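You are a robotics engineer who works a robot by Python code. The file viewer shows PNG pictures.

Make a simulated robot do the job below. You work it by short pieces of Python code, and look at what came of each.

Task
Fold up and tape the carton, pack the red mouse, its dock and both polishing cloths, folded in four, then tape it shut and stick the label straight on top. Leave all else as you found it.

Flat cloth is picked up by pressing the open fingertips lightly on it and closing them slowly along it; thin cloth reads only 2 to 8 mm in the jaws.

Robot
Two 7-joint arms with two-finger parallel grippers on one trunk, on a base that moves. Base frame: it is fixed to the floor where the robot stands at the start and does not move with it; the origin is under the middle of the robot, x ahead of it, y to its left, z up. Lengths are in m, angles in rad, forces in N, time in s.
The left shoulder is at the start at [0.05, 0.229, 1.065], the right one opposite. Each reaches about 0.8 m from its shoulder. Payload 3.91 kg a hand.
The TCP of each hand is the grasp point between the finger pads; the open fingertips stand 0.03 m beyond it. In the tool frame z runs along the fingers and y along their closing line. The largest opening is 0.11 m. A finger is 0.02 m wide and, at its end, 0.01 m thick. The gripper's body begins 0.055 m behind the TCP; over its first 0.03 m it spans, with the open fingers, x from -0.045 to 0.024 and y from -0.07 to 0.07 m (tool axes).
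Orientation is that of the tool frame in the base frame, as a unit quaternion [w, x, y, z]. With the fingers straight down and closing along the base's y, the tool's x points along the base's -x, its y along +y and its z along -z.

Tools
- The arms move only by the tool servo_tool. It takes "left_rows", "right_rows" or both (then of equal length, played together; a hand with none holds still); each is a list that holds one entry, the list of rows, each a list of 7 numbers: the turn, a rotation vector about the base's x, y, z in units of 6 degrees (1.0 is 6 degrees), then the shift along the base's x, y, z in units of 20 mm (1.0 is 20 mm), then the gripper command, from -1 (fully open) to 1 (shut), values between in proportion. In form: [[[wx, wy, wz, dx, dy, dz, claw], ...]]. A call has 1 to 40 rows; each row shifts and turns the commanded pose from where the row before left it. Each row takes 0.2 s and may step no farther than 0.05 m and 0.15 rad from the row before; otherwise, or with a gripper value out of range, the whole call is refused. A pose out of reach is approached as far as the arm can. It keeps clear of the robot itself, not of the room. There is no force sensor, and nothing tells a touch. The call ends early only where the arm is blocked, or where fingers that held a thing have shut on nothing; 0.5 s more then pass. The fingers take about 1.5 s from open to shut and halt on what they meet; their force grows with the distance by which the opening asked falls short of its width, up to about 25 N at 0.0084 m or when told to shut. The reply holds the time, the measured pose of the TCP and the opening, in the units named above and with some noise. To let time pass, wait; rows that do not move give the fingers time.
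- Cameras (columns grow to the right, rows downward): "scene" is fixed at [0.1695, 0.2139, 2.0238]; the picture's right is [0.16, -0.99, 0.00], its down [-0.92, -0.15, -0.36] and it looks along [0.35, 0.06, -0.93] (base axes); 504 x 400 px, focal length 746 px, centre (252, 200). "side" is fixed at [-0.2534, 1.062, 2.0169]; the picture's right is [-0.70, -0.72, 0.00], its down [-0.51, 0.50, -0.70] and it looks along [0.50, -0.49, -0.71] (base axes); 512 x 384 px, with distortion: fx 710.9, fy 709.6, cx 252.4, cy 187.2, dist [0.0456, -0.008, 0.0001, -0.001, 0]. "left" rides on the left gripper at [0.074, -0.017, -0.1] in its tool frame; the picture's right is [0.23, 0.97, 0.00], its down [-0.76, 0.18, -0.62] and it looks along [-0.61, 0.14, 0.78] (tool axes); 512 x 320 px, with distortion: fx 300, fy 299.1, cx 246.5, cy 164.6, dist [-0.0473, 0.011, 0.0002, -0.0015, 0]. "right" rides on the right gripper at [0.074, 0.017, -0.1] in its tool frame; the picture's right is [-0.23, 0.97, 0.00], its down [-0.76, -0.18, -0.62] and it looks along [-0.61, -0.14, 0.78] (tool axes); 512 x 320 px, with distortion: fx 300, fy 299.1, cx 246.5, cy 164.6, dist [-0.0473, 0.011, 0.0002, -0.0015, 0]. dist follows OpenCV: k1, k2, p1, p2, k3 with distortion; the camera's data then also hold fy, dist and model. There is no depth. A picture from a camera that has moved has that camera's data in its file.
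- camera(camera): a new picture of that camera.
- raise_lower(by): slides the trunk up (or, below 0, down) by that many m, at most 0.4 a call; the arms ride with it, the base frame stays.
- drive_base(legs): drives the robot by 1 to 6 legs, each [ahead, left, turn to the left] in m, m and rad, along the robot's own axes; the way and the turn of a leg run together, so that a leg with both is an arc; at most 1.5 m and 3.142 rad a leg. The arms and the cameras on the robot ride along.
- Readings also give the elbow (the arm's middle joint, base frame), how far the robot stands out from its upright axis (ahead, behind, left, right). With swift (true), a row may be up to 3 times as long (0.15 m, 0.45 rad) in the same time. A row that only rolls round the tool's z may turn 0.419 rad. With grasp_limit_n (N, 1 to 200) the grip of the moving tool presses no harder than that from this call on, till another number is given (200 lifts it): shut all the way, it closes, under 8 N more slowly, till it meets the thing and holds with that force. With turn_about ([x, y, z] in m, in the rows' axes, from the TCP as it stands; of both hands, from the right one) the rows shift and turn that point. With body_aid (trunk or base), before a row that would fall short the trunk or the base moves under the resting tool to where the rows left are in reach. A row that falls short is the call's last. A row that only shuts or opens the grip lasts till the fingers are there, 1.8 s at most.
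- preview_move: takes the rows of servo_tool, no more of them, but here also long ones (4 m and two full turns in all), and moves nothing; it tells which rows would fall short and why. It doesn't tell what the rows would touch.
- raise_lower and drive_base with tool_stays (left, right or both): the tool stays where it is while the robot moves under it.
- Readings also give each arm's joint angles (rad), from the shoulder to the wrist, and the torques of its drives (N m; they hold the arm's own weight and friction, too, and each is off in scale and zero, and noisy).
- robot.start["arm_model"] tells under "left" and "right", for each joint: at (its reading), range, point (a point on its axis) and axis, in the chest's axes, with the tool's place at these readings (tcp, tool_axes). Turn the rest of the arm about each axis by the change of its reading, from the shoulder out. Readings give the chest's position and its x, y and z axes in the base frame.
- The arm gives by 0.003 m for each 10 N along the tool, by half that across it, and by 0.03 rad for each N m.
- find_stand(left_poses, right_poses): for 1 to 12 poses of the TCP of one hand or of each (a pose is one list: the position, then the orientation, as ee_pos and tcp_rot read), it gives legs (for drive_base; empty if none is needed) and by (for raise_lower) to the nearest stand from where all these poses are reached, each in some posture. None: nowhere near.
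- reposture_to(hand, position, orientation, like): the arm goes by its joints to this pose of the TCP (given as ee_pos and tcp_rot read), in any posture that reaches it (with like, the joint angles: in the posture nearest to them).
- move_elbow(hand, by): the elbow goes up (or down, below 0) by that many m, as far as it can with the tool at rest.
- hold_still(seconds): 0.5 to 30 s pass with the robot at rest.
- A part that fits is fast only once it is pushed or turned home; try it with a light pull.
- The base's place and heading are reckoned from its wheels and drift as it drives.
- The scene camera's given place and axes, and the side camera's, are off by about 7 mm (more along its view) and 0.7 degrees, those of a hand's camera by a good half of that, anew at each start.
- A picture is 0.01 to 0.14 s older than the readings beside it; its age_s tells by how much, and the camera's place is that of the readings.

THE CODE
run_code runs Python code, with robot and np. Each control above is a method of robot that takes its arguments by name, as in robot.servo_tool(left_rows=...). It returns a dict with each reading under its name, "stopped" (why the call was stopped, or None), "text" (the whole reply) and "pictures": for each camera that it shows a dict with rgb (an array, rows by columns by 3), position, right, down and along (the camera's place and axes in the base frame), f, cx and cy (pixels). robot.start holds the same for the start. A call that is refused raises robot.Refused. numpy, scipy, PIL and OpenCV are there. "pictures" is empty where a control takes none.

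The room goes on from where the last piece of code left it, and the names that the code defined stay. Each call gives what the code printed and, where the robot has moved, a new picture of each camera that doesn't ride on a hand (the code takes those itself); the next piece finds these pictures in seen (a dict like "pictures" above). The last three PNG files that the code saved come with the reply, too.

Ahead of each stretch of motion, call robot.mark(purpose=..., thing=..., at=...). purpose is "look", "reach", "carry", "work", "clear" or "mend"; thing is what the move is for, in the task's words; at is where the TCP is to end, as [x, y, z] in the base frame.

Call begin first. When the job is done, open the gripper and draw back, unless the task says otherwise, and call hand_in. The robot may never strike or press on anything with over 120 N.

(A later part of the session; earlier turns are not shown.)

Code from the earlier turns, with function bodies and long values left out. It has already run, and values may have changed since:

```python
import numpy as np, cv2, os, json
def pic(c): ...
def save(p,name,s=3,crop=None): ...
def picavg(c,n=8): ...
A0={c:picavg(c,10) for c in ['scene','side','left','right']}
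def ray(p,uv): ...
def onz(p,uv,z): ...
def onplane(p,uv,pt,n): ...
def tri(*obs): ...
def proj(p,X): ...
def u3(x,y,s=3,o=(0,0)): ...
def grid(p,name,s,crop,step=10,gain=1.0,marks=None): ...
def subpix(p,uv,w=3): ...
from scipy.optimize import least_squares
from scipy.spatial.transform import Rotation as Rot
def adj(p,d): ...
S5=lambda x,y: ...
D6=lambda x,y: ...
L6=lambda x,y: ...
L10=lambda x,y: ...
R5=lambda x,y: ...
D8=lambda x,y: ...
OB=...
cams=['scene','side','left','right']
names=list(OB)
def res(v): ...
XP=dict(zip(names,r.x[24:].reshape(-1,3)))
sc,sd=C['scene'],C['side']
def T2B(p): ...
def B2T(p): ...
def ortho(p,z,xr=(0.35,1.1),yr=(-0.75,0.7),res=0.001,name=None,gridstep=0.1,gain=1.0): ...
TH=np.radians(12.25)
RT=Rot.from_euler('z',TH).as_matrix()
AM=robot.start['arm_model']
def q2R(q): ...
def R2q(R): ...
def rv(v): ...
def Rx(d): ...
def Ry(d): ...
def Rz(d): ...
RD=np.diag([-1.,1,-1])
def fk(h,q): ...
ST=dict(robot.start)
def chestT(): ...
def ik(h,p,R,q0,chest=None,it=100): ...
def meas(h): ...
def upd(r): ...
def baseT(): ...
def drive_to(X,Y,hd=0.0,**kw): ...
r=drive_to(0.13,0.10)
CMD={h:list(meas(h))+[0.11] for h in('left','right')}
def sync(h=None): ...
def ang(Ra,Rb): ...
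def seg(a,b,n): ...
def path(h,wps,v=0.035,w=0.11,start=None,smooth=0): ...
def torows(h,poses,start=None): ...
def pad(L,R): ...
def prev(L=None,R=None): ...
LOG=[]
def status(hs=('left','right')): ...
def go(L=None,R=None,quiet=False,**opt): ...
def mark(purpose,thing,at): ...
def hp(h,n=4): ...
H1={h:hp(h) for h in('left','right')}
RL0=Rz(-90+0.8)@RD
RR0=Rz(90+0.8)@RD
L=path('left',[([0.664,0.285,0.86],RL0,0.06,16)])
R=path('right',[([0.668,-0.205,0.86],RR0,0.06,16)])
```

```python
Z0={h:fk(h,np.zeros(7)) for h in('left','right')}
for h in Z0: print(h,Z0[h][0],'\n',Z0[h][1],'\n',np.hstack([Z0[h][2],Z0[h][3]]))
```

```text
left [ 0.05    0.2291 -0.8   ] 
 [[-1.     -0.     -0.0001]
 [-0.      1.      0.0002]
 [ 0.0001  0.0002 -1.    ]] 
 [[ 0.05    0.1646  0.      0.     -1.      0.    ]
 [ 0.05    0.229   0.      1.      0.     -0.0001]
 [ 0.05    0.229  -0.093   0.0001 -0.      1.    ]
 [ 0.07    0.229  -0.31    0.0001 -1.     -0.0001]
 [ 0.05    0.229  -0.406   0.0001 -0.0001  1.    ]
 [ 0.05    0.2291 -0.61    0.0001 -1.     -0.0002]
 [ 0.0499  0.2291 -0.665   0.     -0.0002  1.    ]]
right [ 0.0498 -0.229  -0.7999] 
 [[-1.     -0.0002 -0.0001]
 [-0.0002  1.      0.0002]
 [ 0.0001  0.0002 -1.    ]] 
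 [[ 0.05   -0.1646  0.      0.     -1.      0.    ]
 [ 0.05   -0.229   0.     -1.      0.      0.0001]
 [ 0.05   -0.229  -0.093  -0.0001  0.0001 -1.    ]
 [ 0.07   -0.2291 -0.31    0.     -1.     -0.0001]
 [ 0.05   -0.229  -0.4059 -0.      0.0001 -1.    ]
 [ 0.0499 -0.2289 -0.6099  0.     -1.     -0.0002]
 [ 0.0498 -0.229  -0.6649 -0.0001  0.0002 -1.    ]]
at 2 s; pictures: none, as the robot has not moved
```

```python
LIM=np.array(AM['left']['range'])
def _ry(a): c,s=np.cos(a),np.sin(a); return np.array([[c,0,s],[0,1,0],[-s,0,c]])
def wrap(a): return (a+np.pi)%(2*np.pi)-np.pi
PSI=np.radians(np.arange(-20,151,5.))
def ikall(h,p,R,chest=None,psis=PSI):
    """returns array [psi,branch,q1..7,margin,elbow xyz]; psi 0 = elbow down, 90 = out"""
    cp,cR=chest if chest is not None else chestT()
    s=1 if h=='left' else -1
    p=cR.T@(np.array(p,float)-cp); R=cR.T@R
    S=np.array([0.05,0.229*s,0]); W=p-0.19*R[:,2]-S; d=np.linalg.norm(W)
    a=np.array([0.02,0,-0.31]); b=np.array([-0.02,0,-0.30]); la,lb=np.linalg.norm(a),np.linalg.norm(b)
    c=(d*d-la*la-lb*lb)/(2*la*lb)
    if abs(c)>1: return np.zeros((0,13))
    q4=np.arccos(c)+np.arctan2(.02,.31)+np.arctan2(.02,.30)
    w0=a+_ry(-q4)@b; u0=w0/np.linalg.norm(w0); e0=a-(a@u0)*u0; e0/=np.linalg.norm(e0); F0=np.stack([u0,e0,np.cross(u0,e0)],1)
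    u=W/d; dn=np.array([-0.3,0,-1.]); dn=dn-(dn@u)*u; dn/=np.linalg.norm(dn); ot=s*np.cross(u,dn)
    out=[]
    for ps in psis:
        e=np.cos(ps)*dn+np.sin(ps)*ot; Ru=np.stack([u,e,np.cross(u,e)],1)@F0.T
        # Ru=Ry(a1)Rx(a2)Rz(a3)
        a2=np.arcsin(np.clip(-Ru[1,2],-1,1)); a1=np.arctan2(Ru[0,2],Ru[2,2]); a3=np.arctan2(Ru[1,0],Ru[1,1])
        Rw=(Ru@_ry(-q4)).T@R@RD
        b2=np.arccos(np.clip(Rw[2,2],-1,1)); b1=np.arctan2(Rw[1,2],Rw[0,2]); b3=np.arctan2(Rw[2,1],-Rw[2,0])
        el=cR@(S+Ru@a)+cp
        for i,(A1,A2,A3) in enumerate(((a1,a2,a3),(a1+np.pi,np.pi-a2,a3+np.pi))):
            for j,(B1,B2,B3) in enumerate(((b1,b2,b3),(b1+np.pi,-b2,b3+np.pi))):
                q=wrap(np.array([-A1,s*A2,s*A3,q4,s*B1,-B2,s*B3]))
                m=np.minimum(q-LIM[:,0],LIM[:,1]-q).min()
                out.append(np.r_[np.degrees(ps),2*i+j,q,m,el])
    return np.array(out)
def show(h,p,R,chest=None):
    o=ikall(h,p,R,chest)
    if not len(o): print(h,'out of reach'); return
    for b in range(4):
        k=o[(o[:,1]==b)&(o[:,9]>0.03)]
        if len(k):
            m=k[np.argmax(k[:,9])]; print(' ',h,'br',b,'psi',k[:,0].min().round(),k[:,0].max().round(),'best',m[0].round(),np.round(m[2:9],2),'m %.2f'%m[9],'elb',np.round(m[10:],2))
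o=ikall('left',*meas('left')); i=np.argmin(np.abs(o[:,2:9]-ST['left_joint angles']).sum(1)); print(o[i])
o=ikall('right',*meas('right')); i=np.argmin(np.abs(o[:,2:9]-ST['right_joint angles']).sum(1)); print(o[i])
RF=Ry(-90)@RD
for nm,h,p,R in [('stop','left',[0.664,0.27,0.797],RL0),('stop tilt','left',[0.664,0.285,0.797],Rx(-28)@RL0),('push0','right',[0.668,-0.19,0.80],RR0),('push1','right',[0.668,-0.02,0.96],Rx(-15)@RR0),
  ('flap','left',[0.56,0.25,0.89],RF),('flap','right',[0.56,0.0,0.89],RF),('flap camup','left',[0.56,0.25,0.89],Rx(180)@RF),('flap camup','right',[0.56,0.0,0.89],Rx(180)@RF),
  ('top','left',[0.62,0.25,1.03],RD),('top','right',[0.62,0.0,1.03],RD),('top camout','left',[0.62,0.25,1.03],Rz(180)@RD),('top camout','right',[0.62,0.0,1.03],Rz(180)@RD)]:
    print(nm); show(h,p,R)
```

```text
[90.      2.      0.3377  1.87   -0.1655  2.2323  1.8961 -1.5433  0.5784  0.2809  0.1637  0.6212  1.1548]
[95.      1.      1.5797  0.1728 -1.4376  1.6118 -1.5504  1.705  -1.6952  0.3022  0.4891 -0.1653  1.0705]
stop
  left br 0 psi 40.0 140.0 best 105.0 [ 1.59  0.54 -1.86  1.38  1.64 -1.3  -0.74] m 0.70 elb [0.45 0.47 1.06]
  left br 1 psi 40.0 140.0 best 110.0 [ 1.65  0.52 -1.95  1.38 -1.43  1.25  2.4 ] m 0.60 elb [0.45 0.46 1.08]
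stop tilt
  left br 0 psi 10.0 135.0 best 95.0 [ 1.45  0.75 -1.7   1.36  1.98 -1.09 -1.11] m 0.86 elb [0.41 0.52 1.03]
  left br 1 psi 10.0 135.0 best 95.0 [ 1.45  0.75 -1.7   1.36 -1.16  1.09  2.03] m 0.86 elb [0.41 0.52 1.03]
push0
  right br 0 psi 35.0 130.0 best 100.0 [ 1.59  0.78 -1.84  1.37  1.63 -1.32 -0.99] m 0.69 elb [ 0.42 -0.34  1.06]
  right br 1 psi 35.0 130.0 best 100.0 [ 1.59  0.78 -1.84  1.37 -1.51  1.32  2.15] m 0.69 elb [ 0.42 -0.34  1.06]
push1
  right br 0 psi 90.0 150.0 best 130.0 [ 2.04  0.21 -2.11  1.24  1.98 -1.56 -0.72] m 0.45 elb [ 0.46 -0.18  1.19]
  right br 1 psi 90.0 150.0 best 130.0 [ 2.04  0.21 -2.11  1.24 -1.16  1.56  2.42] m 0.45 elb [ 0.46 -0.18  1.19]
flap
  left br 0 psi -20.0 130.0 best -15.0 [-0.35 -0.23 -0.21  2.35 -0.25 -0.45 -0.06] m 0.16 elb [0.09 0.25 0.78]
  left br 1 psi -5.0 130.0 best 0.0 [-0.29 -0.   -0.31  2.35  2.57  0.55 -2.73] m 0.16 elb [0.11 0.32 0.76]
flap
  right br 0 psi -20.0 115.0 best -5.0 [-0.27 -0.1  -0.48  2.28 -0.87 -0.59  0.55] m 0.23 elb [ 0.11 -0.09  0.76]
  right br 1 psi -20.0 115.0 best -5.0 [-0.27 -0.1  -0.48  2.28  2.27  0.59 -2.6 ] m 0.23 elb [ 0.11 -0.09  0.76]
flap camup
  left br 0 psi -20.0 130.0 best 0.0 [-0.29 -0.   -0.31  2.35 -0.57 -0.55 -2.73] m 0.16 elb [0.11 0.32 0.76]
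  left br 1 psi -10.0 130.0 best -5.0 [-0.31 -0.08 -0.28  2.35  2.66  0.51  0.27] m 0.16 elb [0.1  0.29 0.77]
flap camup
  right br 0 psi -20.0 115.0 best -5.0 [-0.27 -0.1  -0.48  2.28 -0.87 -0.59 -2.6 ] m 0.23 elb [ 0.11 -0.09  0.76]
  right br 1 psi -20.0 115.0 best -5.0 [-0.27 -0.1  -0.48  2.28  2.27  0.59  0.55] m 0.23 elb [ 0.11 -0.09  0.76]
top
  left br 0 psi 80.0 150.0 best 120.0 [ 2.21  0.5  -2.03  1.49  2.13 -1.52  0.83] m 0.49 elb [0.41 0.46 1.23]
  left br 1 psi 80.0 150.0 best 120.0 [ 2.21  0.5  -2.03  1.49 -1.01  1.52 -2.31] m 0.49 elb [0.41 0.46 1.23]
top
  right br 0 psi 85.0 150.0 best 125.0 [ 2.2   0.38 -2.    1.44  2.17 -1.5   0.92] m 0.51 elb [ 0.43 -0.23  1.23]
  right br 1 psi 85.0 150.0 best 125.0 [ 2.2   0.38 -2.    1.44 -0.98  1.5  -2.22] m 0.51 elb [ 0.43 -0.23  1.23]
top camout
  left br 0 psi 80.0 150.0 best 120.0 [ 2.21  0.5  -2.03  1.49  2.13 -1.52 -2.31] m 0.49 elb [0.41 0.46 1.23]
  left br 1 psi 80.0 150.0 best 120.0 [ 2.21  0.5  -2.03  1.49 -1.01  1.52  0.83] m 0.49 elb [0.41 0.46 1.23]
top camout
  right br 0 psi 85.0 150.0 best 125.0 [ 2.2   0.38 -2.    1.44  2.17 -1.5  -2.22] m 0.51 elb [ 0.43 -0.23  1.23]
  right br 1 psi 85.0 150.0 best 125.0 [ 2.2   0.38 -2.    1.44 -0.98  1.5   0.92] m 0.51 elb [ 0.43 -0.23  1.23]
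at 2 s; pictures: none, as the robot has not moved
```

```python
def best(h,p,R,br=0,psi=None,chest=None):
    o=ikall(h,p,R,chest); k=o[o[:,1]==br]
    m=k[np.argmax(k[:,9])] if psi is None else k[np.argmin(np.abs(k[:,0]-psi))]
    return m[2:9]
def jpath(h,q1,n=10):
    cp,cR=chestT(); q0=np.array(ST[h+'_joint angles'])
    for t in np.linspace(0,1,n+1):
        p,R,pts,_=fk(h,q0+(q1-q0)*t); print(np.round(cR@p+cp,3),'z',np.round(cR@R[:,2],2),'elb',np.round(cR@pts[3]+cp,2))
pL=np.array([0.664,0.285,0.93]); pR=np.array([0.668,-0.205,0.92])
qL=best('left',pL,RL0,0,100); qR=best('right',pR,RR0,0,100); print(qL,qR)
jpath('left',qL); print(); jpath('right',qR)
```

```text
[ 1.7882  0.5932 -1.736   1.4014  1.755  -1.56   -0.7722] [ 1.8761  0.8062 -1.9104  1.3846  1.7989 -1.4978 -1.0428]
[0.427 0.477 0.962] z [ 0.    0.01 -1.  ] elb [0.16 0.62 1.15]
[0.446 0.478 0.947] z [ 0.02 -0.12 -0.99] elb [0.17 0.63 1.11]
[0.468 0.47  0.93 ] z [ 0.03 -0.23 -0.97] elb [0.19 0.63 1.07]
[0.493 0.454 0.915] z [ 0.02 -0.32 -0.95] elb [0.22 0.63 1.05]
[0.52  0.43  0.903] z [-0.   -0.38 -0.93] elb [0.25 0.62 1.03]
[0.546 0.402 0.894] z [-0.04 -0.4  -0.91] elb [0.29 0.61 1.02]
[0.572 0.371 0.891] z [-0.07 -0.39 -0.92] elb [0.33 0.59 1.02]
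[0.595 0.341 0.892] z [-0.09 -0.34 -0.94] elb [0.36 0.57 1.03]
[0.618 0.315 0.898] z [-0.09 -0.26 -0.96] elb [0.4  0.54 1.05]
[0.641 0.296 0.91 ] z [-0.06 -0.14 -0.99] elb [0.42 0.51 1.08]
[0.664 0.285 0.93 ] z [ 0. -0. -1.] elb [0.44 0.48 1.12]

[0.544 0.127 0.92 ] z [-0.01  0.   -1.  ] elb [ 0.49 -0.17  1.07]
[0.521 0.166 0.934] z [-0.24  0.33 -0.91] elb [ 0.49 -0.19  1.08]
[0.524 0.201 0.976] z [-0.34  0.65 -0.68] elb [ 0.48 -0.2   1.09]
[0.564 0.218 1.031] z [-0.22  0.9  -0.38] elb [ 0.48 -0.22  1.1 ]
[0.637 0.204 1.079] z [ 0.07  0.99 -0.13] elb [ 0.47 -0.24  1.1 ]
[0.723 0.153 1.1  ] z [ 0.45  0.89 -0.02] elb [ 0.46 -0.26  1.11]
[0.794 0.07  1.086] z [ 0.76  0.64 -0.1 ] elb [ 0.45 -0.28  1.11]
[ 0.826 -0.026  1.043] z [ 0.88  0.33 -0.34] elb [ 0.44 -0.3   1.12]
[ 0.809 -0.114  0.986] z [ 0.76  0.07 -0.64] elb [ 0.43 -0.31  1.12]
[ 0.75  -0.174  0.938] z [ 0.43 -0.05 -0.9 ] elb [ 0.42 -0.33  1.13]
[ 0.668 -0.205  0.92 ] z [-0. -0. -1.] elb [ 0.4  -0.34  1.13]
at 2 s; pictures: none, as the robot has not moved
```

```python
pL=np.array([0.664,0.285,1.0]); qL=best('left',pL,RL0,0,110); jpath('left',qL)
def repost(h,p,R,q):
    r=upd(robot.reposture_to(hand=h,position=[float(v) for v in T2B(p)],orientation=R2q(RT@R),like=[float(v) for v in q]))
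    CMD[h][0]=np.array(p,float); CMD[h][1]=R; print(r['stopped'],r['time']); status([h]); return r
mark('reach','carton',pR); repost('right',pR,RR0,qR)
mark('reach','carton',pL); repost('left',pL,RL0,qL)
H2={h:hp(h) for h in('left','right')}
save(np.vstack([H2['left']['rgb'],H2['right']['rgb']]),'hands.png',2.5)
```

```text
[0.427 0.477 0.962] z [ 0.    0.01 -1.  ] elb [0.16 0.62 1.15]
[0.445 0.475 0.949] z [ 0.02 -0.14 -0.99] elb [0.17 0.63 1.11]
[0.468 0.464 0.935] z [ 0.02 -0.28 -0.96] elb [0.19 0.63 1.07]
[0.495 0.443 0.924] z [ 0.   -0.38 -0.92] elb [0.22 0.63 1.04]
[0.522 0.415 0.917] z [-0.03 -0.45 -0.89] elb [0.26 0.62 1.03]
[0.549 0.383 0.916] z [-0.08 -0.47 -0.88] elb [0.3  0.61 1.03]
[0.574 0.351 0.92 ] z [-0.11 -0.45 -0.89] elb [0.34 0.59 1.04]
[0.597 0.322 0.929] z [-0.13 -0.39 -0.91] elb [0.38 0.56 1.06]
[0.62  0.3   0.944] z [-0.13 -0.29 -0.95] elb [0.4  0.53 1.09]
[0.642 0.288 0.967] z [-0.08 -0.15 -0.98] elb [0.42 0.5  1.14]
[0.664 0.285 1.   ] z [ 0. -0. -1.] elb [0.43 0.47 1.18]
None 7.2
right p [ 0.6684 -0.205   0.9203] err mm [0.4 0.  0.3] deg 0.2 w 0.11 q [1.822, 0.817, -1.822, 1.384, 1.749, -1.539, -1.031] elb [ 0.4  -0.34  1.12]
None 10.8
left p [0.6644 0.2859 1.0003] err mm [0.4 0.9 0.3] deg 0.2 w 0.11 q [1.993, 0.548, -1.854, 1.33, 1.93, -1.604, -0.826] elb [0.43 0.47 1.17]
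at 11 s; pictures: scene, side, hands.png
```

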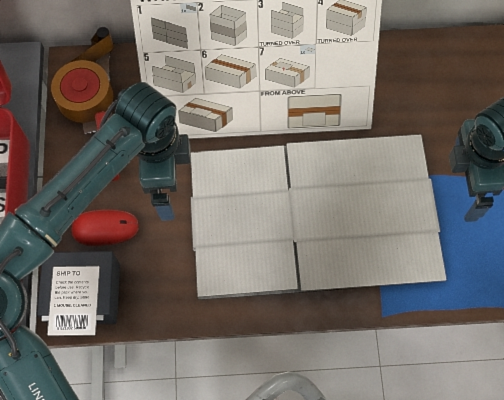

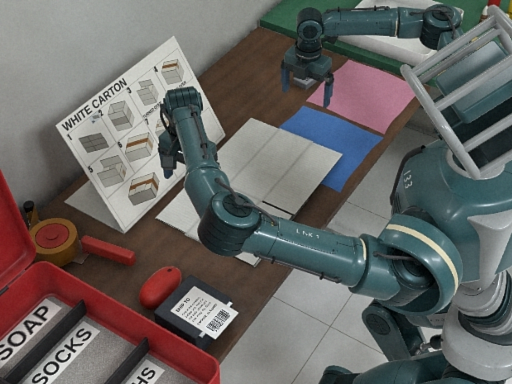

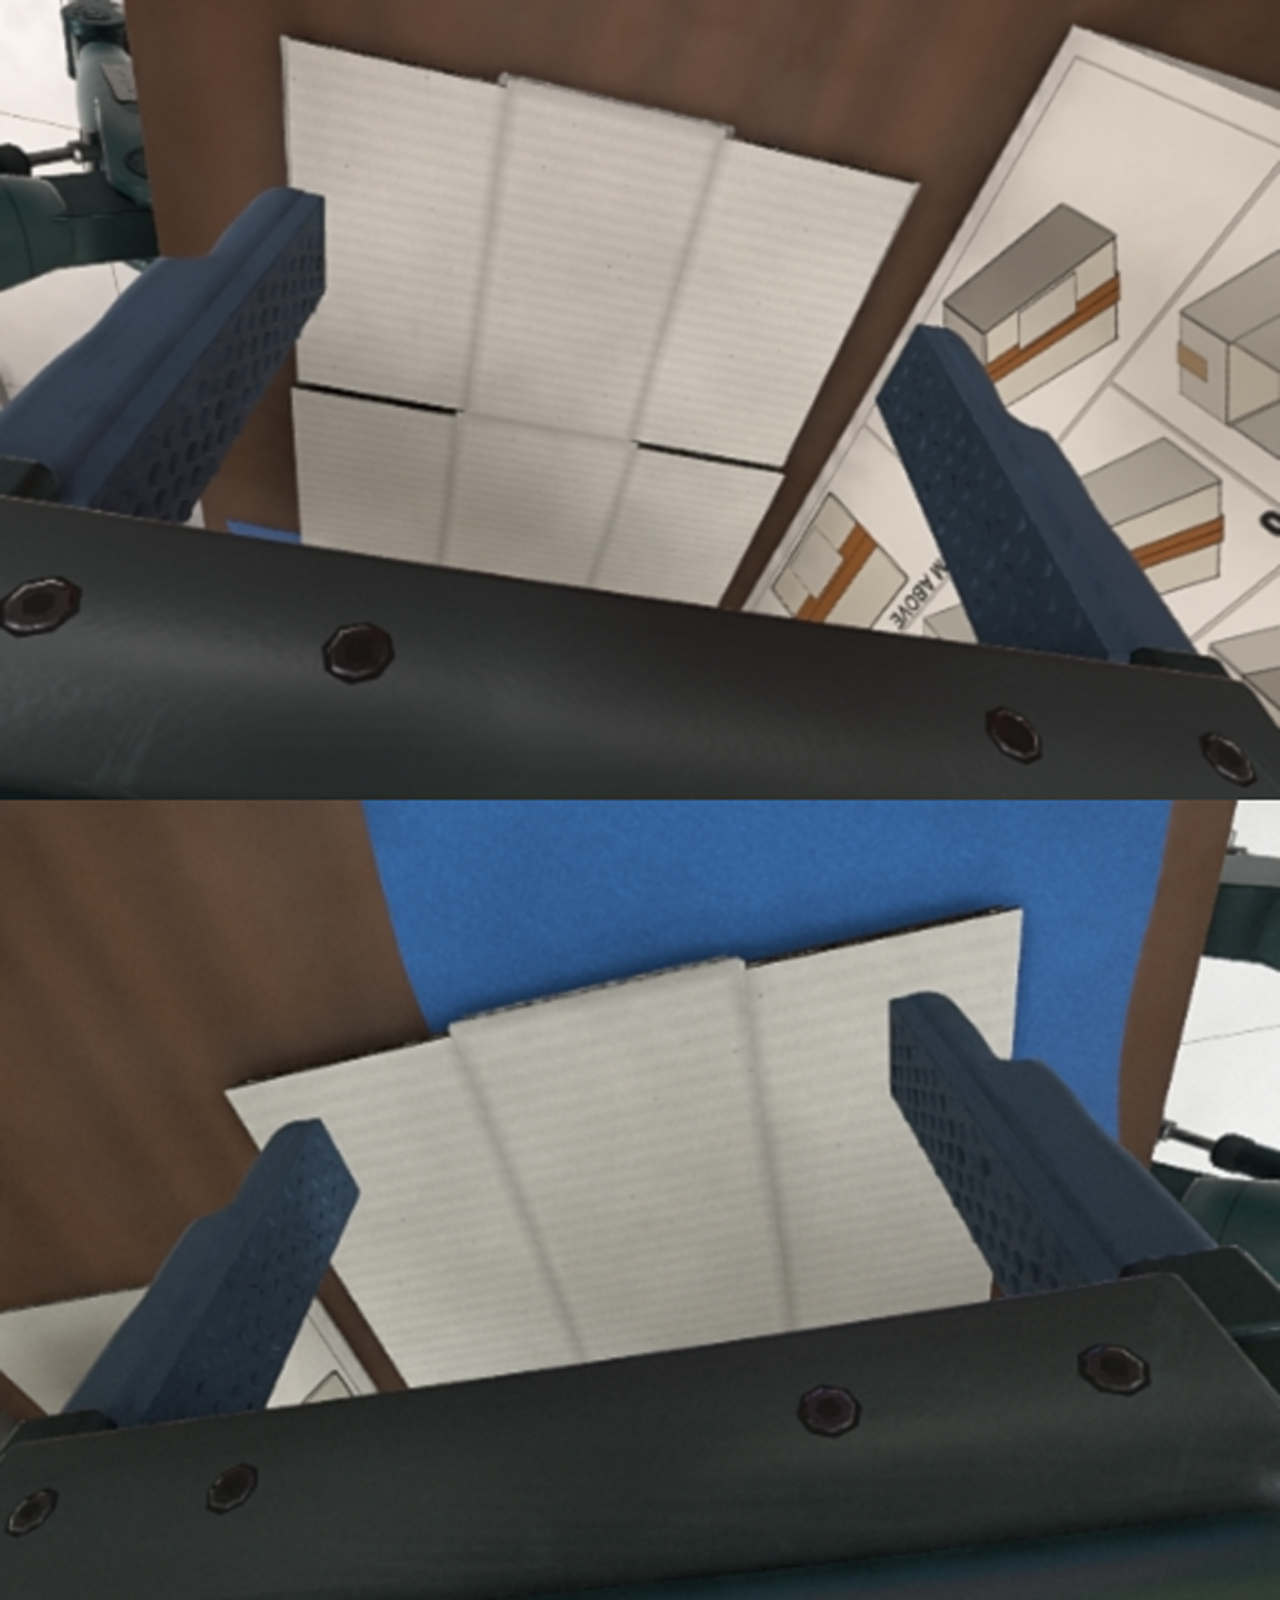

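```python
U=lambda x,y:u3(x,y,2.5); V=lambda x,y:u3(x,y-800,2.5)
def tool0(h): return B2T(robot.start[h+'_ee_pos']),RT.T@q2R(robot.start[h+'_tcp_rot'])
VW={'scene':A0['scene'],'side':A0['side'],'left':dict(A0['left'],tool=tool0('left'),hand='left',stand=0),'right':dict(A0['right'],tool=tool0('right'),hand='right',stand=0),
    'L1':H1['left'],'R1':H1['right'],'L2':H2['left'],'R2':H2['right']}
add={'L2':{'NL':U(282,38),'FL':U(919,184),'slitNi':U(460,411),'slitFi':U(637,445),'slitF':U(785,470),'cardBL':U(1075,26),'blueNL':U(227,521),'AN':U(297,382)},
'R2':{'NR':V(1022,909),'wallNR':V(744,961),'FR':V(225,1091)},
'L1':{'labBR':U(407,185),'labBL':U(648,243),'labTR':U(379,455),'labTL':U(567,490),'tabNL':U(738,180),'NL':U(44,200),'wheel':U(333,515)},
'R1':{'slitNi':V(516,1143),'slitFi':V(587,1320),'AN':V(437,925)}}
for vw,d in add.items():
    for n,uv in d.items(): OB[n][vw]=uv
TIP={'left':[((.01,.055,.03),U(918,325)),((-.01,.055,.03),U(877,400)),((.01,-.055,.03),U(324,196)),((-.01,-.055,.03),U(326,290))],
     'right':[((.01,.055,.03),V(889,1000)),((-.01,.055,.03),V(891,1093)),((.01,-.055,.03),V(318,1119)),((-.01,-.055,.03),V(359,1191))]}
def mount(p,d):
    Rt=RT@p['tool'][1]; return adj(p,np.r_[Rt@d[:3],Rt@d[3:]])
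def rigid(p,t,w,c):
    R=rv(w); q=dict(p); q['position']=R@(p['position']-c)+c+t
    for k in('right','down','along'): q[k]=R@p[k]
    return q
hv=[k for k in VW if 'hand' in VW[k]]
def unpack(v):
    d=v[:24].reshape(4,6); dr=v[24:27]; e=v[27:27+6*len(hv)].reshape(-1,6); tp=v[27+6*len(hv):30+6*len(hv)]; X=v[30+6*len(hv):].reshape(-1,3)
    C={'scene':adj(VW['scene'],d[0]),'side':adj(VW['side'],d[1])}; M={}
    for k,ek in zip(hv,e):
        p=VW[k]; M[k]=mount(p,d[2+(p['hand']=='right')]); q=rigid(M[k],ek[:3],ek[3:],T2B(p['tool'][0]))
        if p.get('stand',1)==0: q=rigid(q,np.r_[dr[:2],0],[0,0,dr[2]],np.zeros(3))
        C[k]=q
    return d,dr,e,tp,X,C,M
def res2(v):
    d,dr,e,tp,X,C,M=unpack(v); out=[]
    for n,x in zip(names,X):
        for c,uv in OB[n].items(): out+=list((proj(C[c],x)[0]-uv)/0.5)
    for h,k in(('left','L2'),('right','R2')):
        p,R=VW[k]['tool']
        for t,uv in TIP[h]:
            t=np.array(t)+np.sign(t)*tp; out+=list((proj(M[k],T2B(p+R@t))[0]-uv)/1.0)
    for i in range(4):
        s=1 if i<2 else 0.55
        out+=list(d[i,:3]/(0.006*s))+list(d[i,3:]/(0.008*s))
    out+=list(dr/[.003,.003,.005])+list((e/[.002,.002,.002,.004,.004,.004]).ravel())+list(tp/.001)
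    z=dict(zip(names,X[:,2]))
    out+=[(z['labTL']-z['labTR'])/.001,(z['labBL']-z['labBR'])/.001,(z['labTL']-z['labBL'])/.002,(z['cardBL']-z['cardBR'])/.001,(z['blueNL']-z['blueFR'])/.002,(z['blueNL']-z['tabNL']-.002)/.002,(z['FL']-z['NL'])/.002,(z['FR']-z['NR'])/.002,(z['NLb']-z['tabNL']-0.003)/.002]
    return np.array(out)
r=least_squares(res2,np.r_[np.zeros(30+6*len(hv)),np.array([XP[n] for n in names]).ravel()])
d,dr,e,tp,X,C,M=unpack(r.x); print(r.cost,len(r.fun),'\n',d,'\n',dr,tp,'\n',dict(zip(hv,np.round(e*1000,1))))
XP=dict(zip(names,X)); dC=dict(zip(cams,d))
for n in names: print(n,B2T(XP[n]),max(np.abs(proj(C[c],XP[n])[0]-uv).max() for c,uv in OB[n].items()).round(1))
```

```text
35.47909851163772 229 
 [[-0.0021 -0.0013  0.0098  0.0025 -0.0092  0.0051]
 [-0.0042 -0.0013  0.003  -0.0016 -0.0073 -0.003 ]
 [-0.0033  0.0007  0.006   0.0102 -0.0044  0.002 ]
 [-0.0009  0.0025  0.0022 -0.0026 -0.0001 -0.0042]] 
 [-0.0007 -0.0002  0.0017] [-0.0005  0.0006 -0.0004] 
 {'left': array([-0.5, -2. , -0.6, -1.8,  1.2, -1.4]), 'right': array([ 0.2,  1.9, -1. ,  1.3,  0.4,  0.9]), 'L1': array([ 0.9, -0.7,  1.9, -5.8,  0.6, -0.7]), 'R1': array([ 0. ,  3.3, -0.5,  2.1, -0.2,  0.7]), 'L2': array([ 1. , -2.6, -0.3, -6.9, -0.9, -0.6]), 'R2': array([-0.8,  0.4, -0.9,  0. ,  0.8, -0.1])}
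FL [0.8064 0.26   0.767 ] 0.4
FR [ 0.8198 -0.1739  0.7734] 0.3
NL [0.529  0.2532 0.7683] 0.8
NLb [0.5271 0.2528 0.7618] 0.1
NR [ 0.5366 -0.1807  0.773 ] 0.2
slitF [0.8123 0.0818 0.7711] 0.4
slitFi [0.7223 0.0811 0.7731] 0.2
slitNi [0.6213 0.0776 0.7702] 0.5
AN [0.5338 0.0788 0.7735] 0.1
wallNL [0.6171 0.2594 0.7687] 0.7
wallNR [ 0.6263 -0.1817  0.7733] 0.5
cardBL [0.8365 0.3363 0.7653] 0.3
cardBR [ 0.8403 -0.0829  0.7651] 0.2
labTL [0.5752 0.4871 0.8364] 0.2
labTR [0.5725 0.4106 0.8367] 0.5
labBL [0.4609 0.4916 0.8347] 0.4
labBR [0.4587 0.4144 0.8346] 0.2
wheel [0.6658 0.3792 0.7916] 0.4
blueNL [ 0.4803 -0.0645  0.7601] 0.1
blueFR [ 0.7335 -0.3123  0.7604] 0.2
tabNL [0.4596 0.5316 0.7591] 0.4
at 11 s; pictures: none, as the robot has not moved
```

```python
ZT=0.760
sc,sd=C['scene'],C['side']
def fp(c,n=4): return adj(picavg(c,n),dC[c])
def hp(h,n=4):
    p=picavg(h,n); p['tool']=meas(h); p['hand']=h; return mount(p,dC[h])
def onzT(p,uv,z): return B2T(onz(p,uv,z))
def onplT(p,uv,pt,n): return B2T(onplane(p,uv,T2B(pt),T2B(n)))
def triT(*o):
    x,e=tri(*o); return B2T(x),np.round(e,4)
def projT(p,X): return proj(p,np.atleast_2d(X)@RT.T)
def hands(name='hands.png',s=2.5):
    H={h:hp(h) for h in('left','right')}
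    save(np.vstack([H['left']['rgb'],H['right']['rgb']]),name,s); return H
def tq(h): return np.array(ST[h+'_joint torques'])
def force(h,t0,t1=None):
    """change of the outside force on the tool (table axes), from the change of the drive torques"""
    q=ST[h+'_joint angles']; p,R,pts,axs=fk(h,q); cp,cR=chestT()
    J=np.cross(axs,p+0.02*R[:,2]-pts); dt=(tq(h) if t1 is None else t1)-t0
    w=np.array([1,1,1,1,3,3,3.])
    return -cR@np.linalg.lstsq(J*w[:,None],dt*w,rcond=None)[0]
RL0=Rz(-90+1.3)@RD; RR0=Rz(90+1.3)@RD
L=path('left',[([0.668,0.277,0.82],RL0,0.06,6),([0.668,0.277,0.803],RL0,0.06,2)]); R=path('right',[([0.677,-0.197,0.82],RR0,0.06,6),([0.677,-0.197,0.806],RR0,0.06,2)])
mark('reach','carton',L[-1][0]); go(L,R)
T0={h:tq(h) for h in('left','right')}; print(T0)
H3=hands()
```

```text
t 12.9 chest z 1.0639
left p [0.6679 0.2772 0.803 ] err mm [-0.1  0.2  0. ] deg 0.2 w 0.0601 q [1.684, 0.518, -1.99, 1.363, 1.751, -1.241, -0.761] elb [0.45 0.46 1.09]
right p [ 0.6776 -0.1968  0.8054] err mm [ 0.6  0.2 -0.6] deg 0.2 w 0.0598 q [1.625, 0.761, -1.888, 1.323, 1.679, -1.311, -1.047] elb [ 0.42 -0.33  1.07]
{'left': array([15.68, -0.82,  6.77, -0.52, -0.05, -0.12, -0.04]), 'right': array([13.24, -0.49,  7.21,  0.32, -0.12,  0.24,  0.06])}
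at 13 s; pictures: scene, side, hands.png
```

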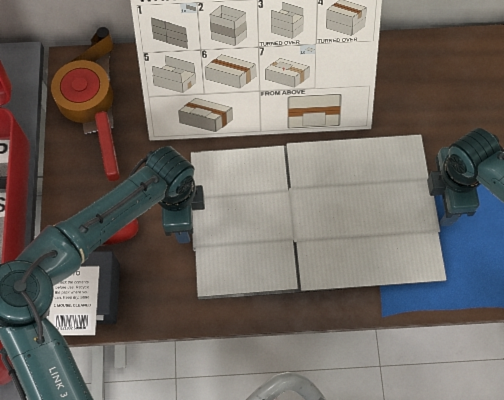

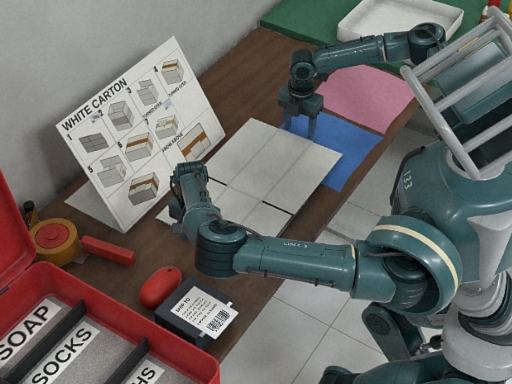

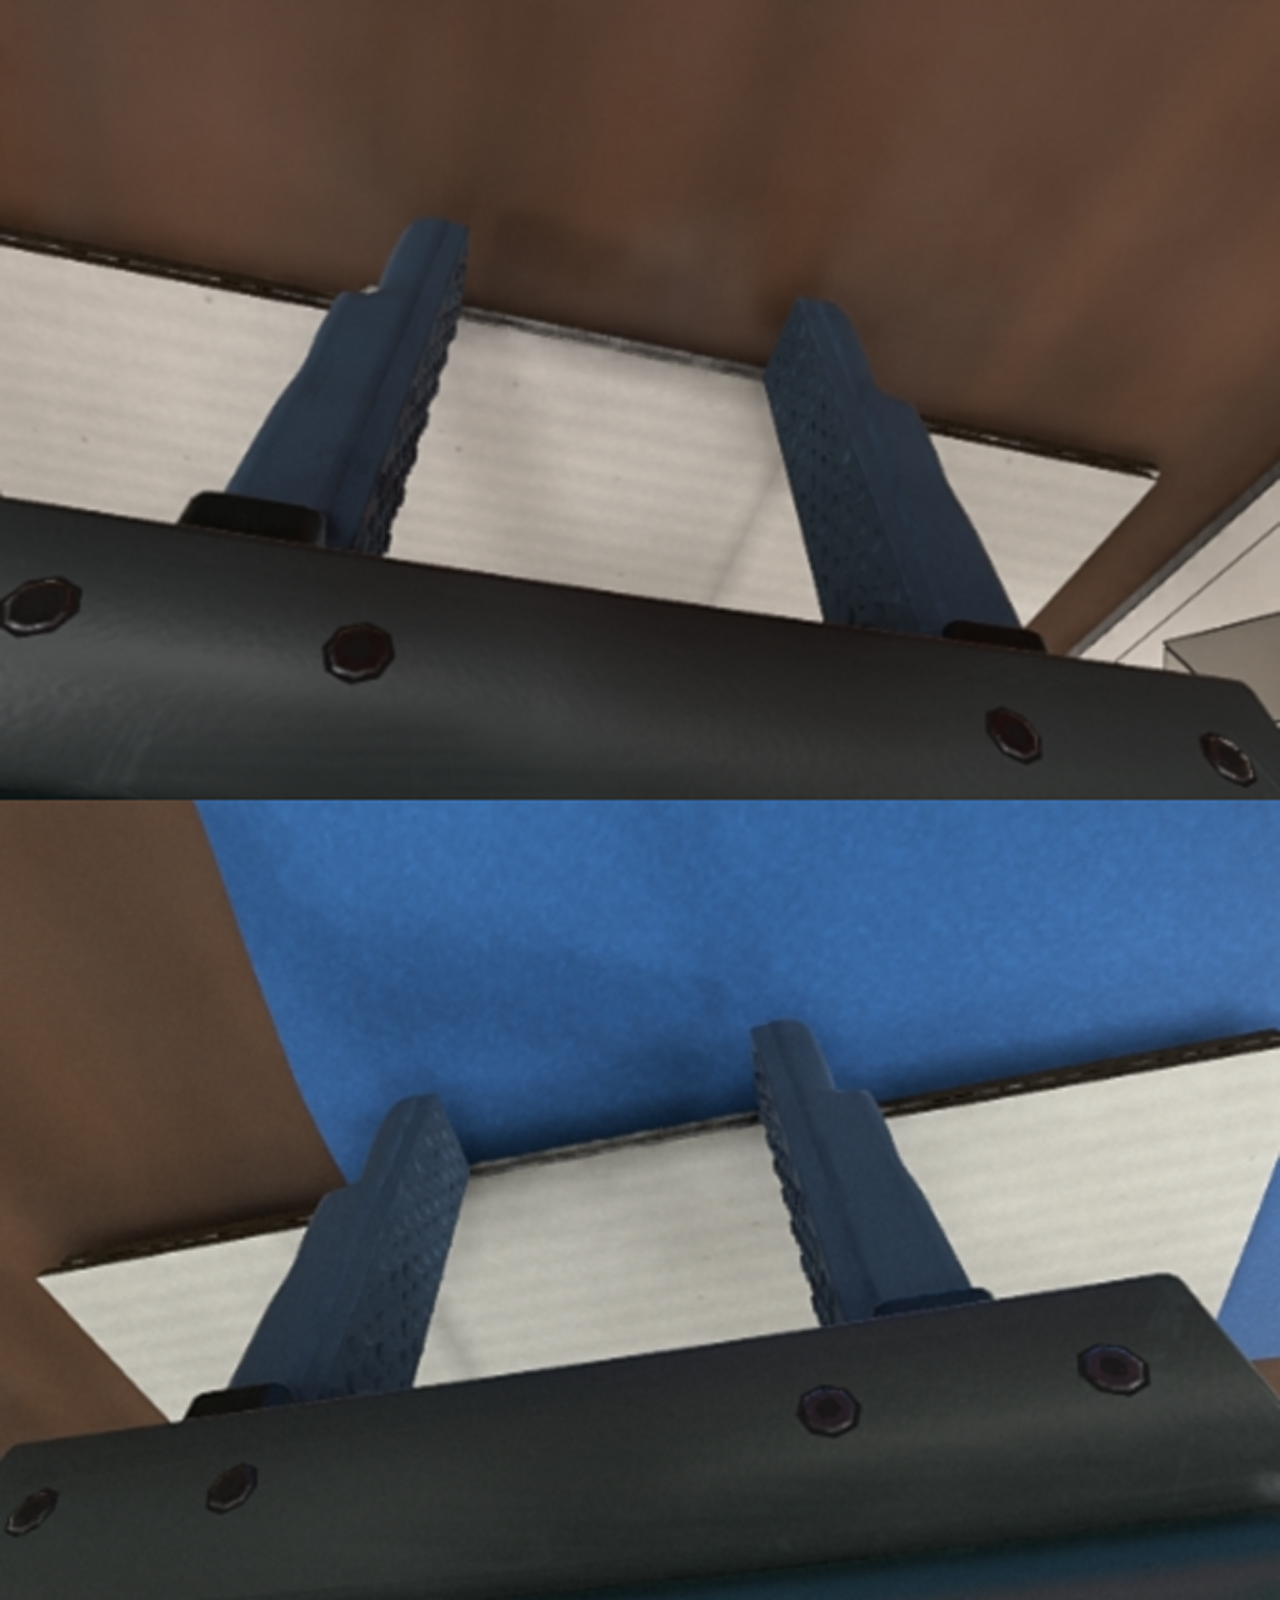

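```python
print(triT((H3['left'],U(1160,478)),(mount(H2['left'],dC['left']),U(919,184))))
print(triT((H3['right'],V(38,1277)),(mount(H2['right'],dC['right']),V(225,1091))))
for z in(0.764,0.768): print(onzT(H3['left'],U(620,349),z),onzT(H3['left'],U(620,341),z-0.006),onzT(H3['left'],U(1160,478),z))
for z in(0.769,0.773): print(onzT(H3['right'],V(610,1148),z),onzT(H3['right'],V(38,1277),z))
L=path('left',[([0.668,0.275,0.792],None,None,2)]); R=path('right',[([0.677,-0.196,0.795],None,None,2)])
go(L,R)
for h in T0: print(tq(h)-T0[h],force(h,T0[h]))
H4=hands()
```

```text
(array([0.8052, 0.2631, 0.7677]), array([0.0015, 0.0015]))
(array([ 0.8225, -0.1746,  0.7726]), array([0.0011, 0.0011]))
[0.6706 0.2614 0.764 ] [0.671  0.2595 0.758 ] [0.809  0.2593 0.764 ]
[0.6699 0.264  0.768 ] [0.6704 0.2621 0.762 ] [0.8042 0.262  0.768 ]
[ 0.6786 -0.1821  0.769 ] [ 0.8274 -0.173   0.769 ]
[ 0.6781 -0.1847  0.773 ] [ 0.8225 -0.1759  0.773 ]
t 13.6 chest z 1.0639
left p [0.6679 0.2753 0.7919] err mm [-0.1  0.3 -0.1] deg 0.3 w 0.0601 q [1.662, 0.51, -1.991, 1.351, 1.74, -1.227, -0.759] elb [0.45 0.46 1.08]
right p [ 0.6777 -0.1958  0.7945] err mm [ 0.7  0.2 -0.5] deg 0.2 w 0.0598 q [1.602, 0.752, -1.888, 1.314, 1.67, -1.293, -1.045] elb [ 0.42 -0.33  1.07]
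[-0.18 -1.18  0.03  0.1   0.    0.06  0.05] [-0.1481  0.962   0.5672]
[-0.14 -0.55 -0.12 -0.48  0.07 -0.03 -0.09] [-0.0087 -0.2579  0.3105]
at 14 s; pictures: scene, side, hands.png
```

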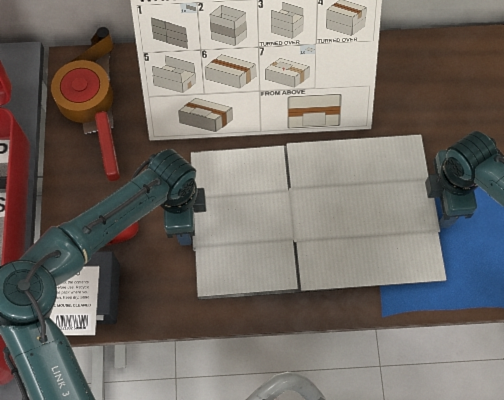

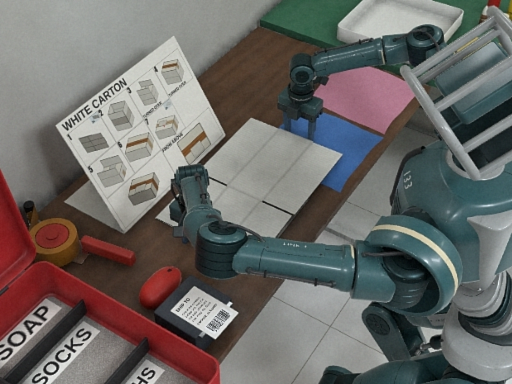

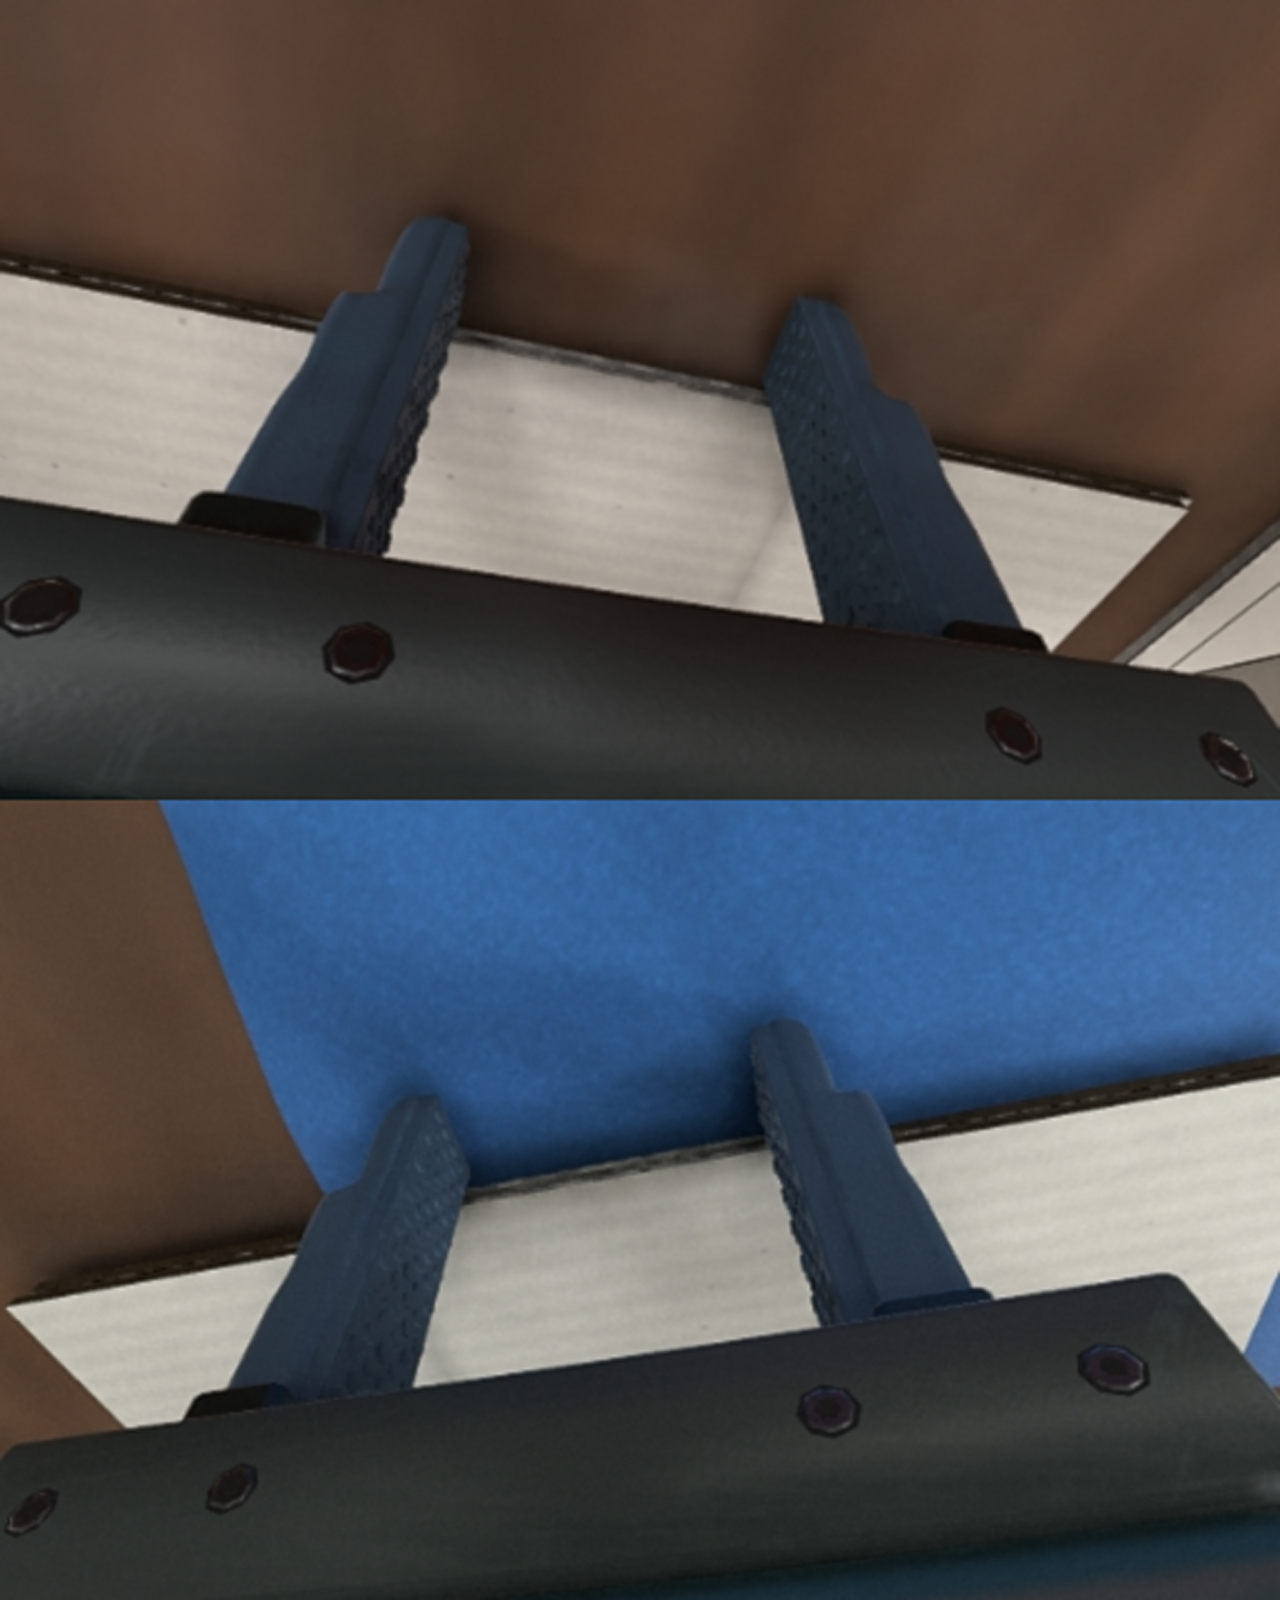

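```python
T0={h:tq(h) for h in('left','right')}
mark('work','carton',[0.677,-0.191,0.795])
L=path('left',[([0.668,0.273,0.7908],None,None,2)]); R=path('right',[([0.677,-0.191,0.795],None,None,2)])
go(L,R)
for h in T0: print(tq(h)-T0[h],force(h,T0[h]))
H4=hands()
```

```text
t 14.5 chest z 1.0639
left p [0.668  0.2735 0.7907] err mm [ 0.   0.5 -0.1] deg 0.2 w 0.0601 q [1.658, 0.506, -1.991, 1.351, 1.737, -1.225, -0.756] elb [0.46 0.46 1.08]
right p [ 0.6772 -0.1911  0.7946] err mm [ 0.2 -0.1 -0.4] deg 0.2 w 0.0598 q [1.602, 0.747, -1.887, 1.319, 1.669, -1.293, -1.031] elb [ 0.42 -0.33  1.06]
[ 0.28  0.55  0.27  0.18  0.12 -0.02 -0.05] [ 0.4896 -0.1218 -0.9635]
[ 0.68  0.14 -0.05  0.66  0.14  0.06  0.04] [ 0.4118 -0.456  -1.0801]
at 14 s; pictures: scene, side, hands.png
```

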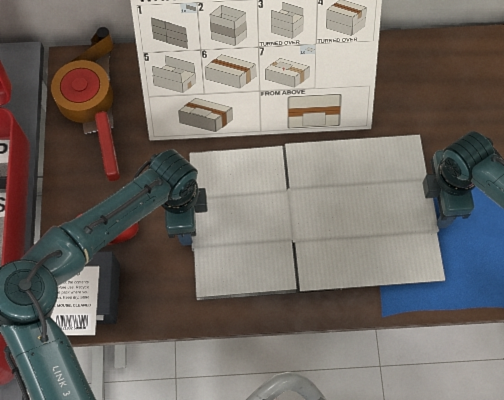

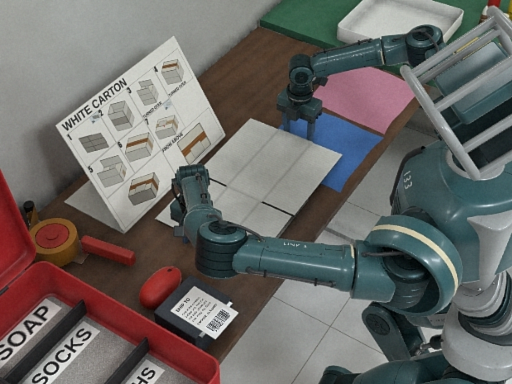

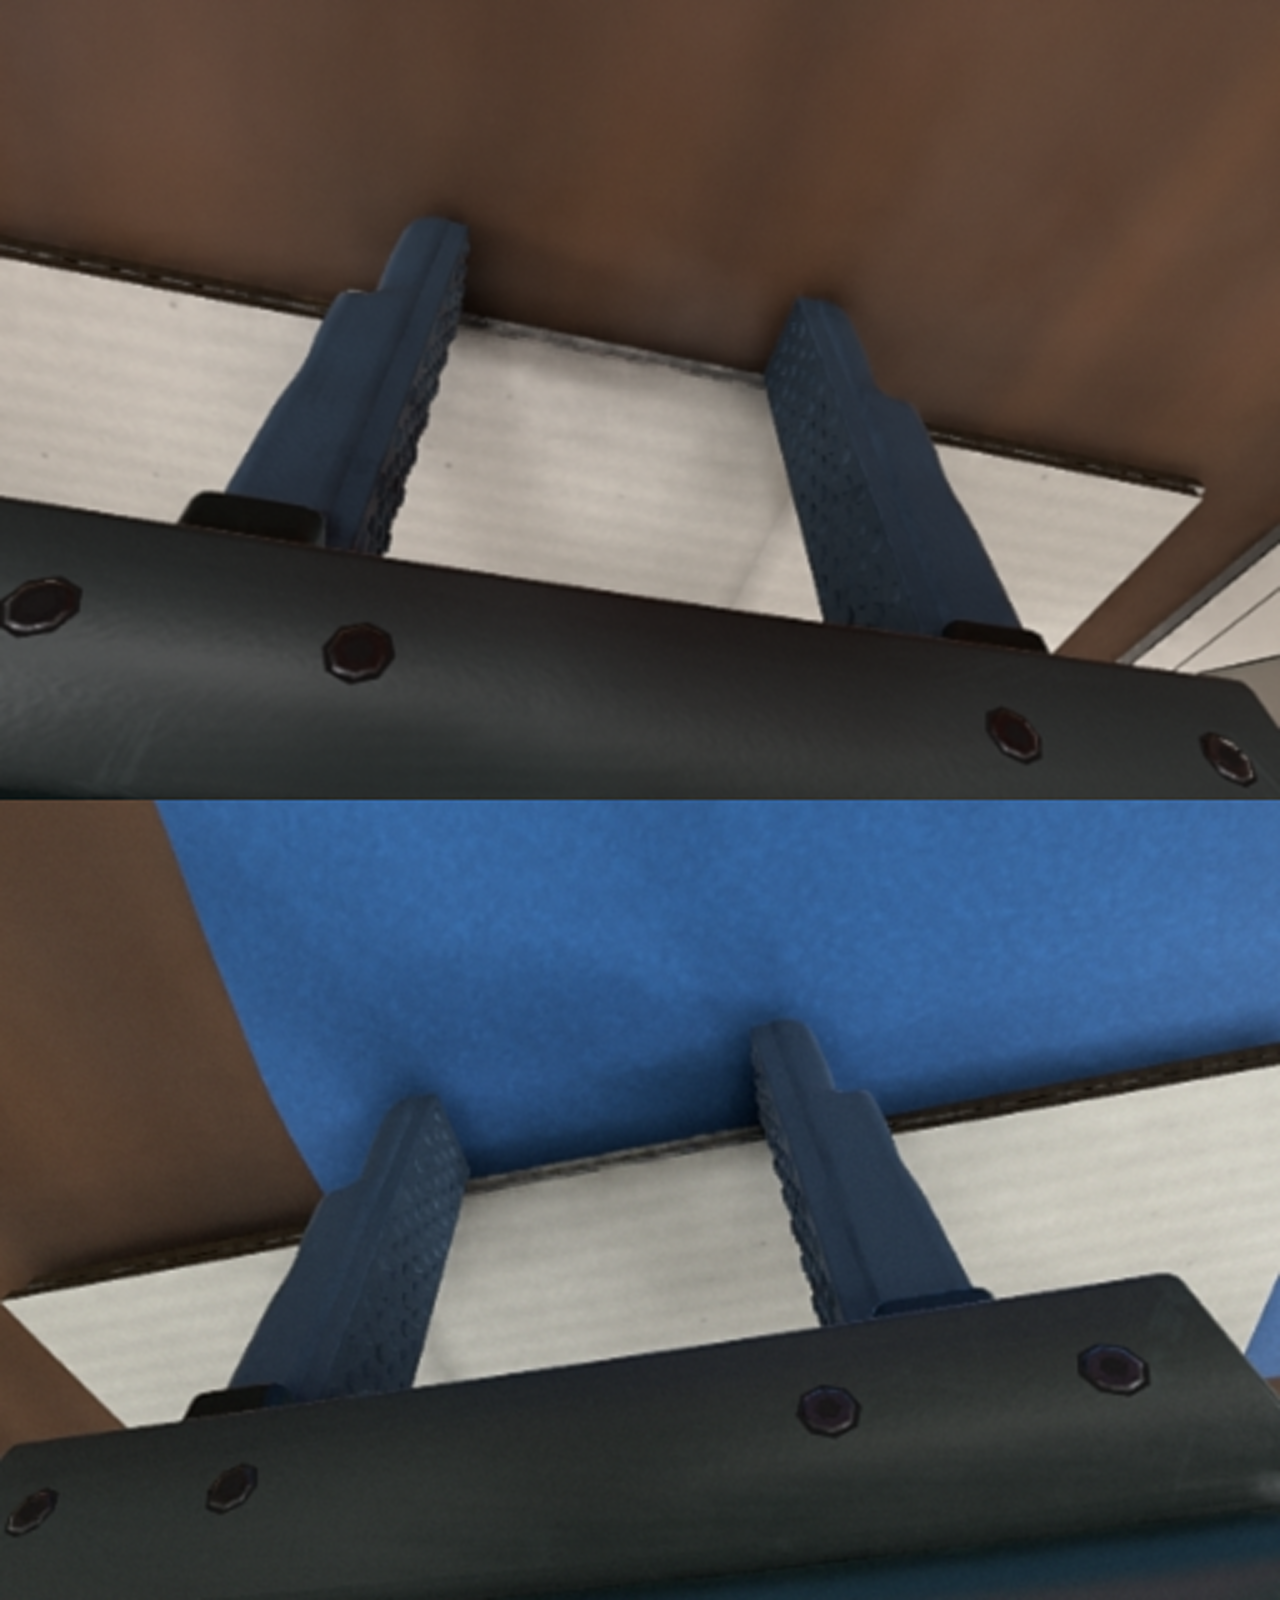

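```python
cy=Rz(1.3)
def arcR(th,sq=0.003):
    t=np.radians(th); t0=np.radians(2)
    return np.array([0.677,-0.191,0.795])+cy@np.array([0,sq+0.18*(np.cos(t0)-np.cos(t)),0.18*(np.sin(t)-np.sin(t0))])
R=path('right',[(arcR(2,0.002),None,None,1),(arcR(3),None,None,1)]+[(arcR(t),None,None,1) for t in(6,10,14,18)])
mark('work','carton',R[-1][0]); go(None,R)
for h in T0: print(tq(h)-T0[h],force(h,T0[h]))
H4=hands()
```

```text
t 16.1 chest z 1.0639
right p [ 0.6767 -0.1836  0.8431] err mm [-0.1 -4.2 -1.2] deg 0.7 w 0.0598 q [1.677, 0.752, -1.845, 1.356, 1.684, -1.401, -1.002] elb [ 0.42 -0.33  1.08]
[ 0.71 -2.82  2.06  1.74  0.91  1.13  0.1 ] [-0.3838  6.751  -0.9098]
[ 0.13 -4.62  2.64  2.43  1.53  0.82  0.13] [ 0.7624 -9.0211 -1.2113]
at 16 s; pictures: scene, side, hands.png
```

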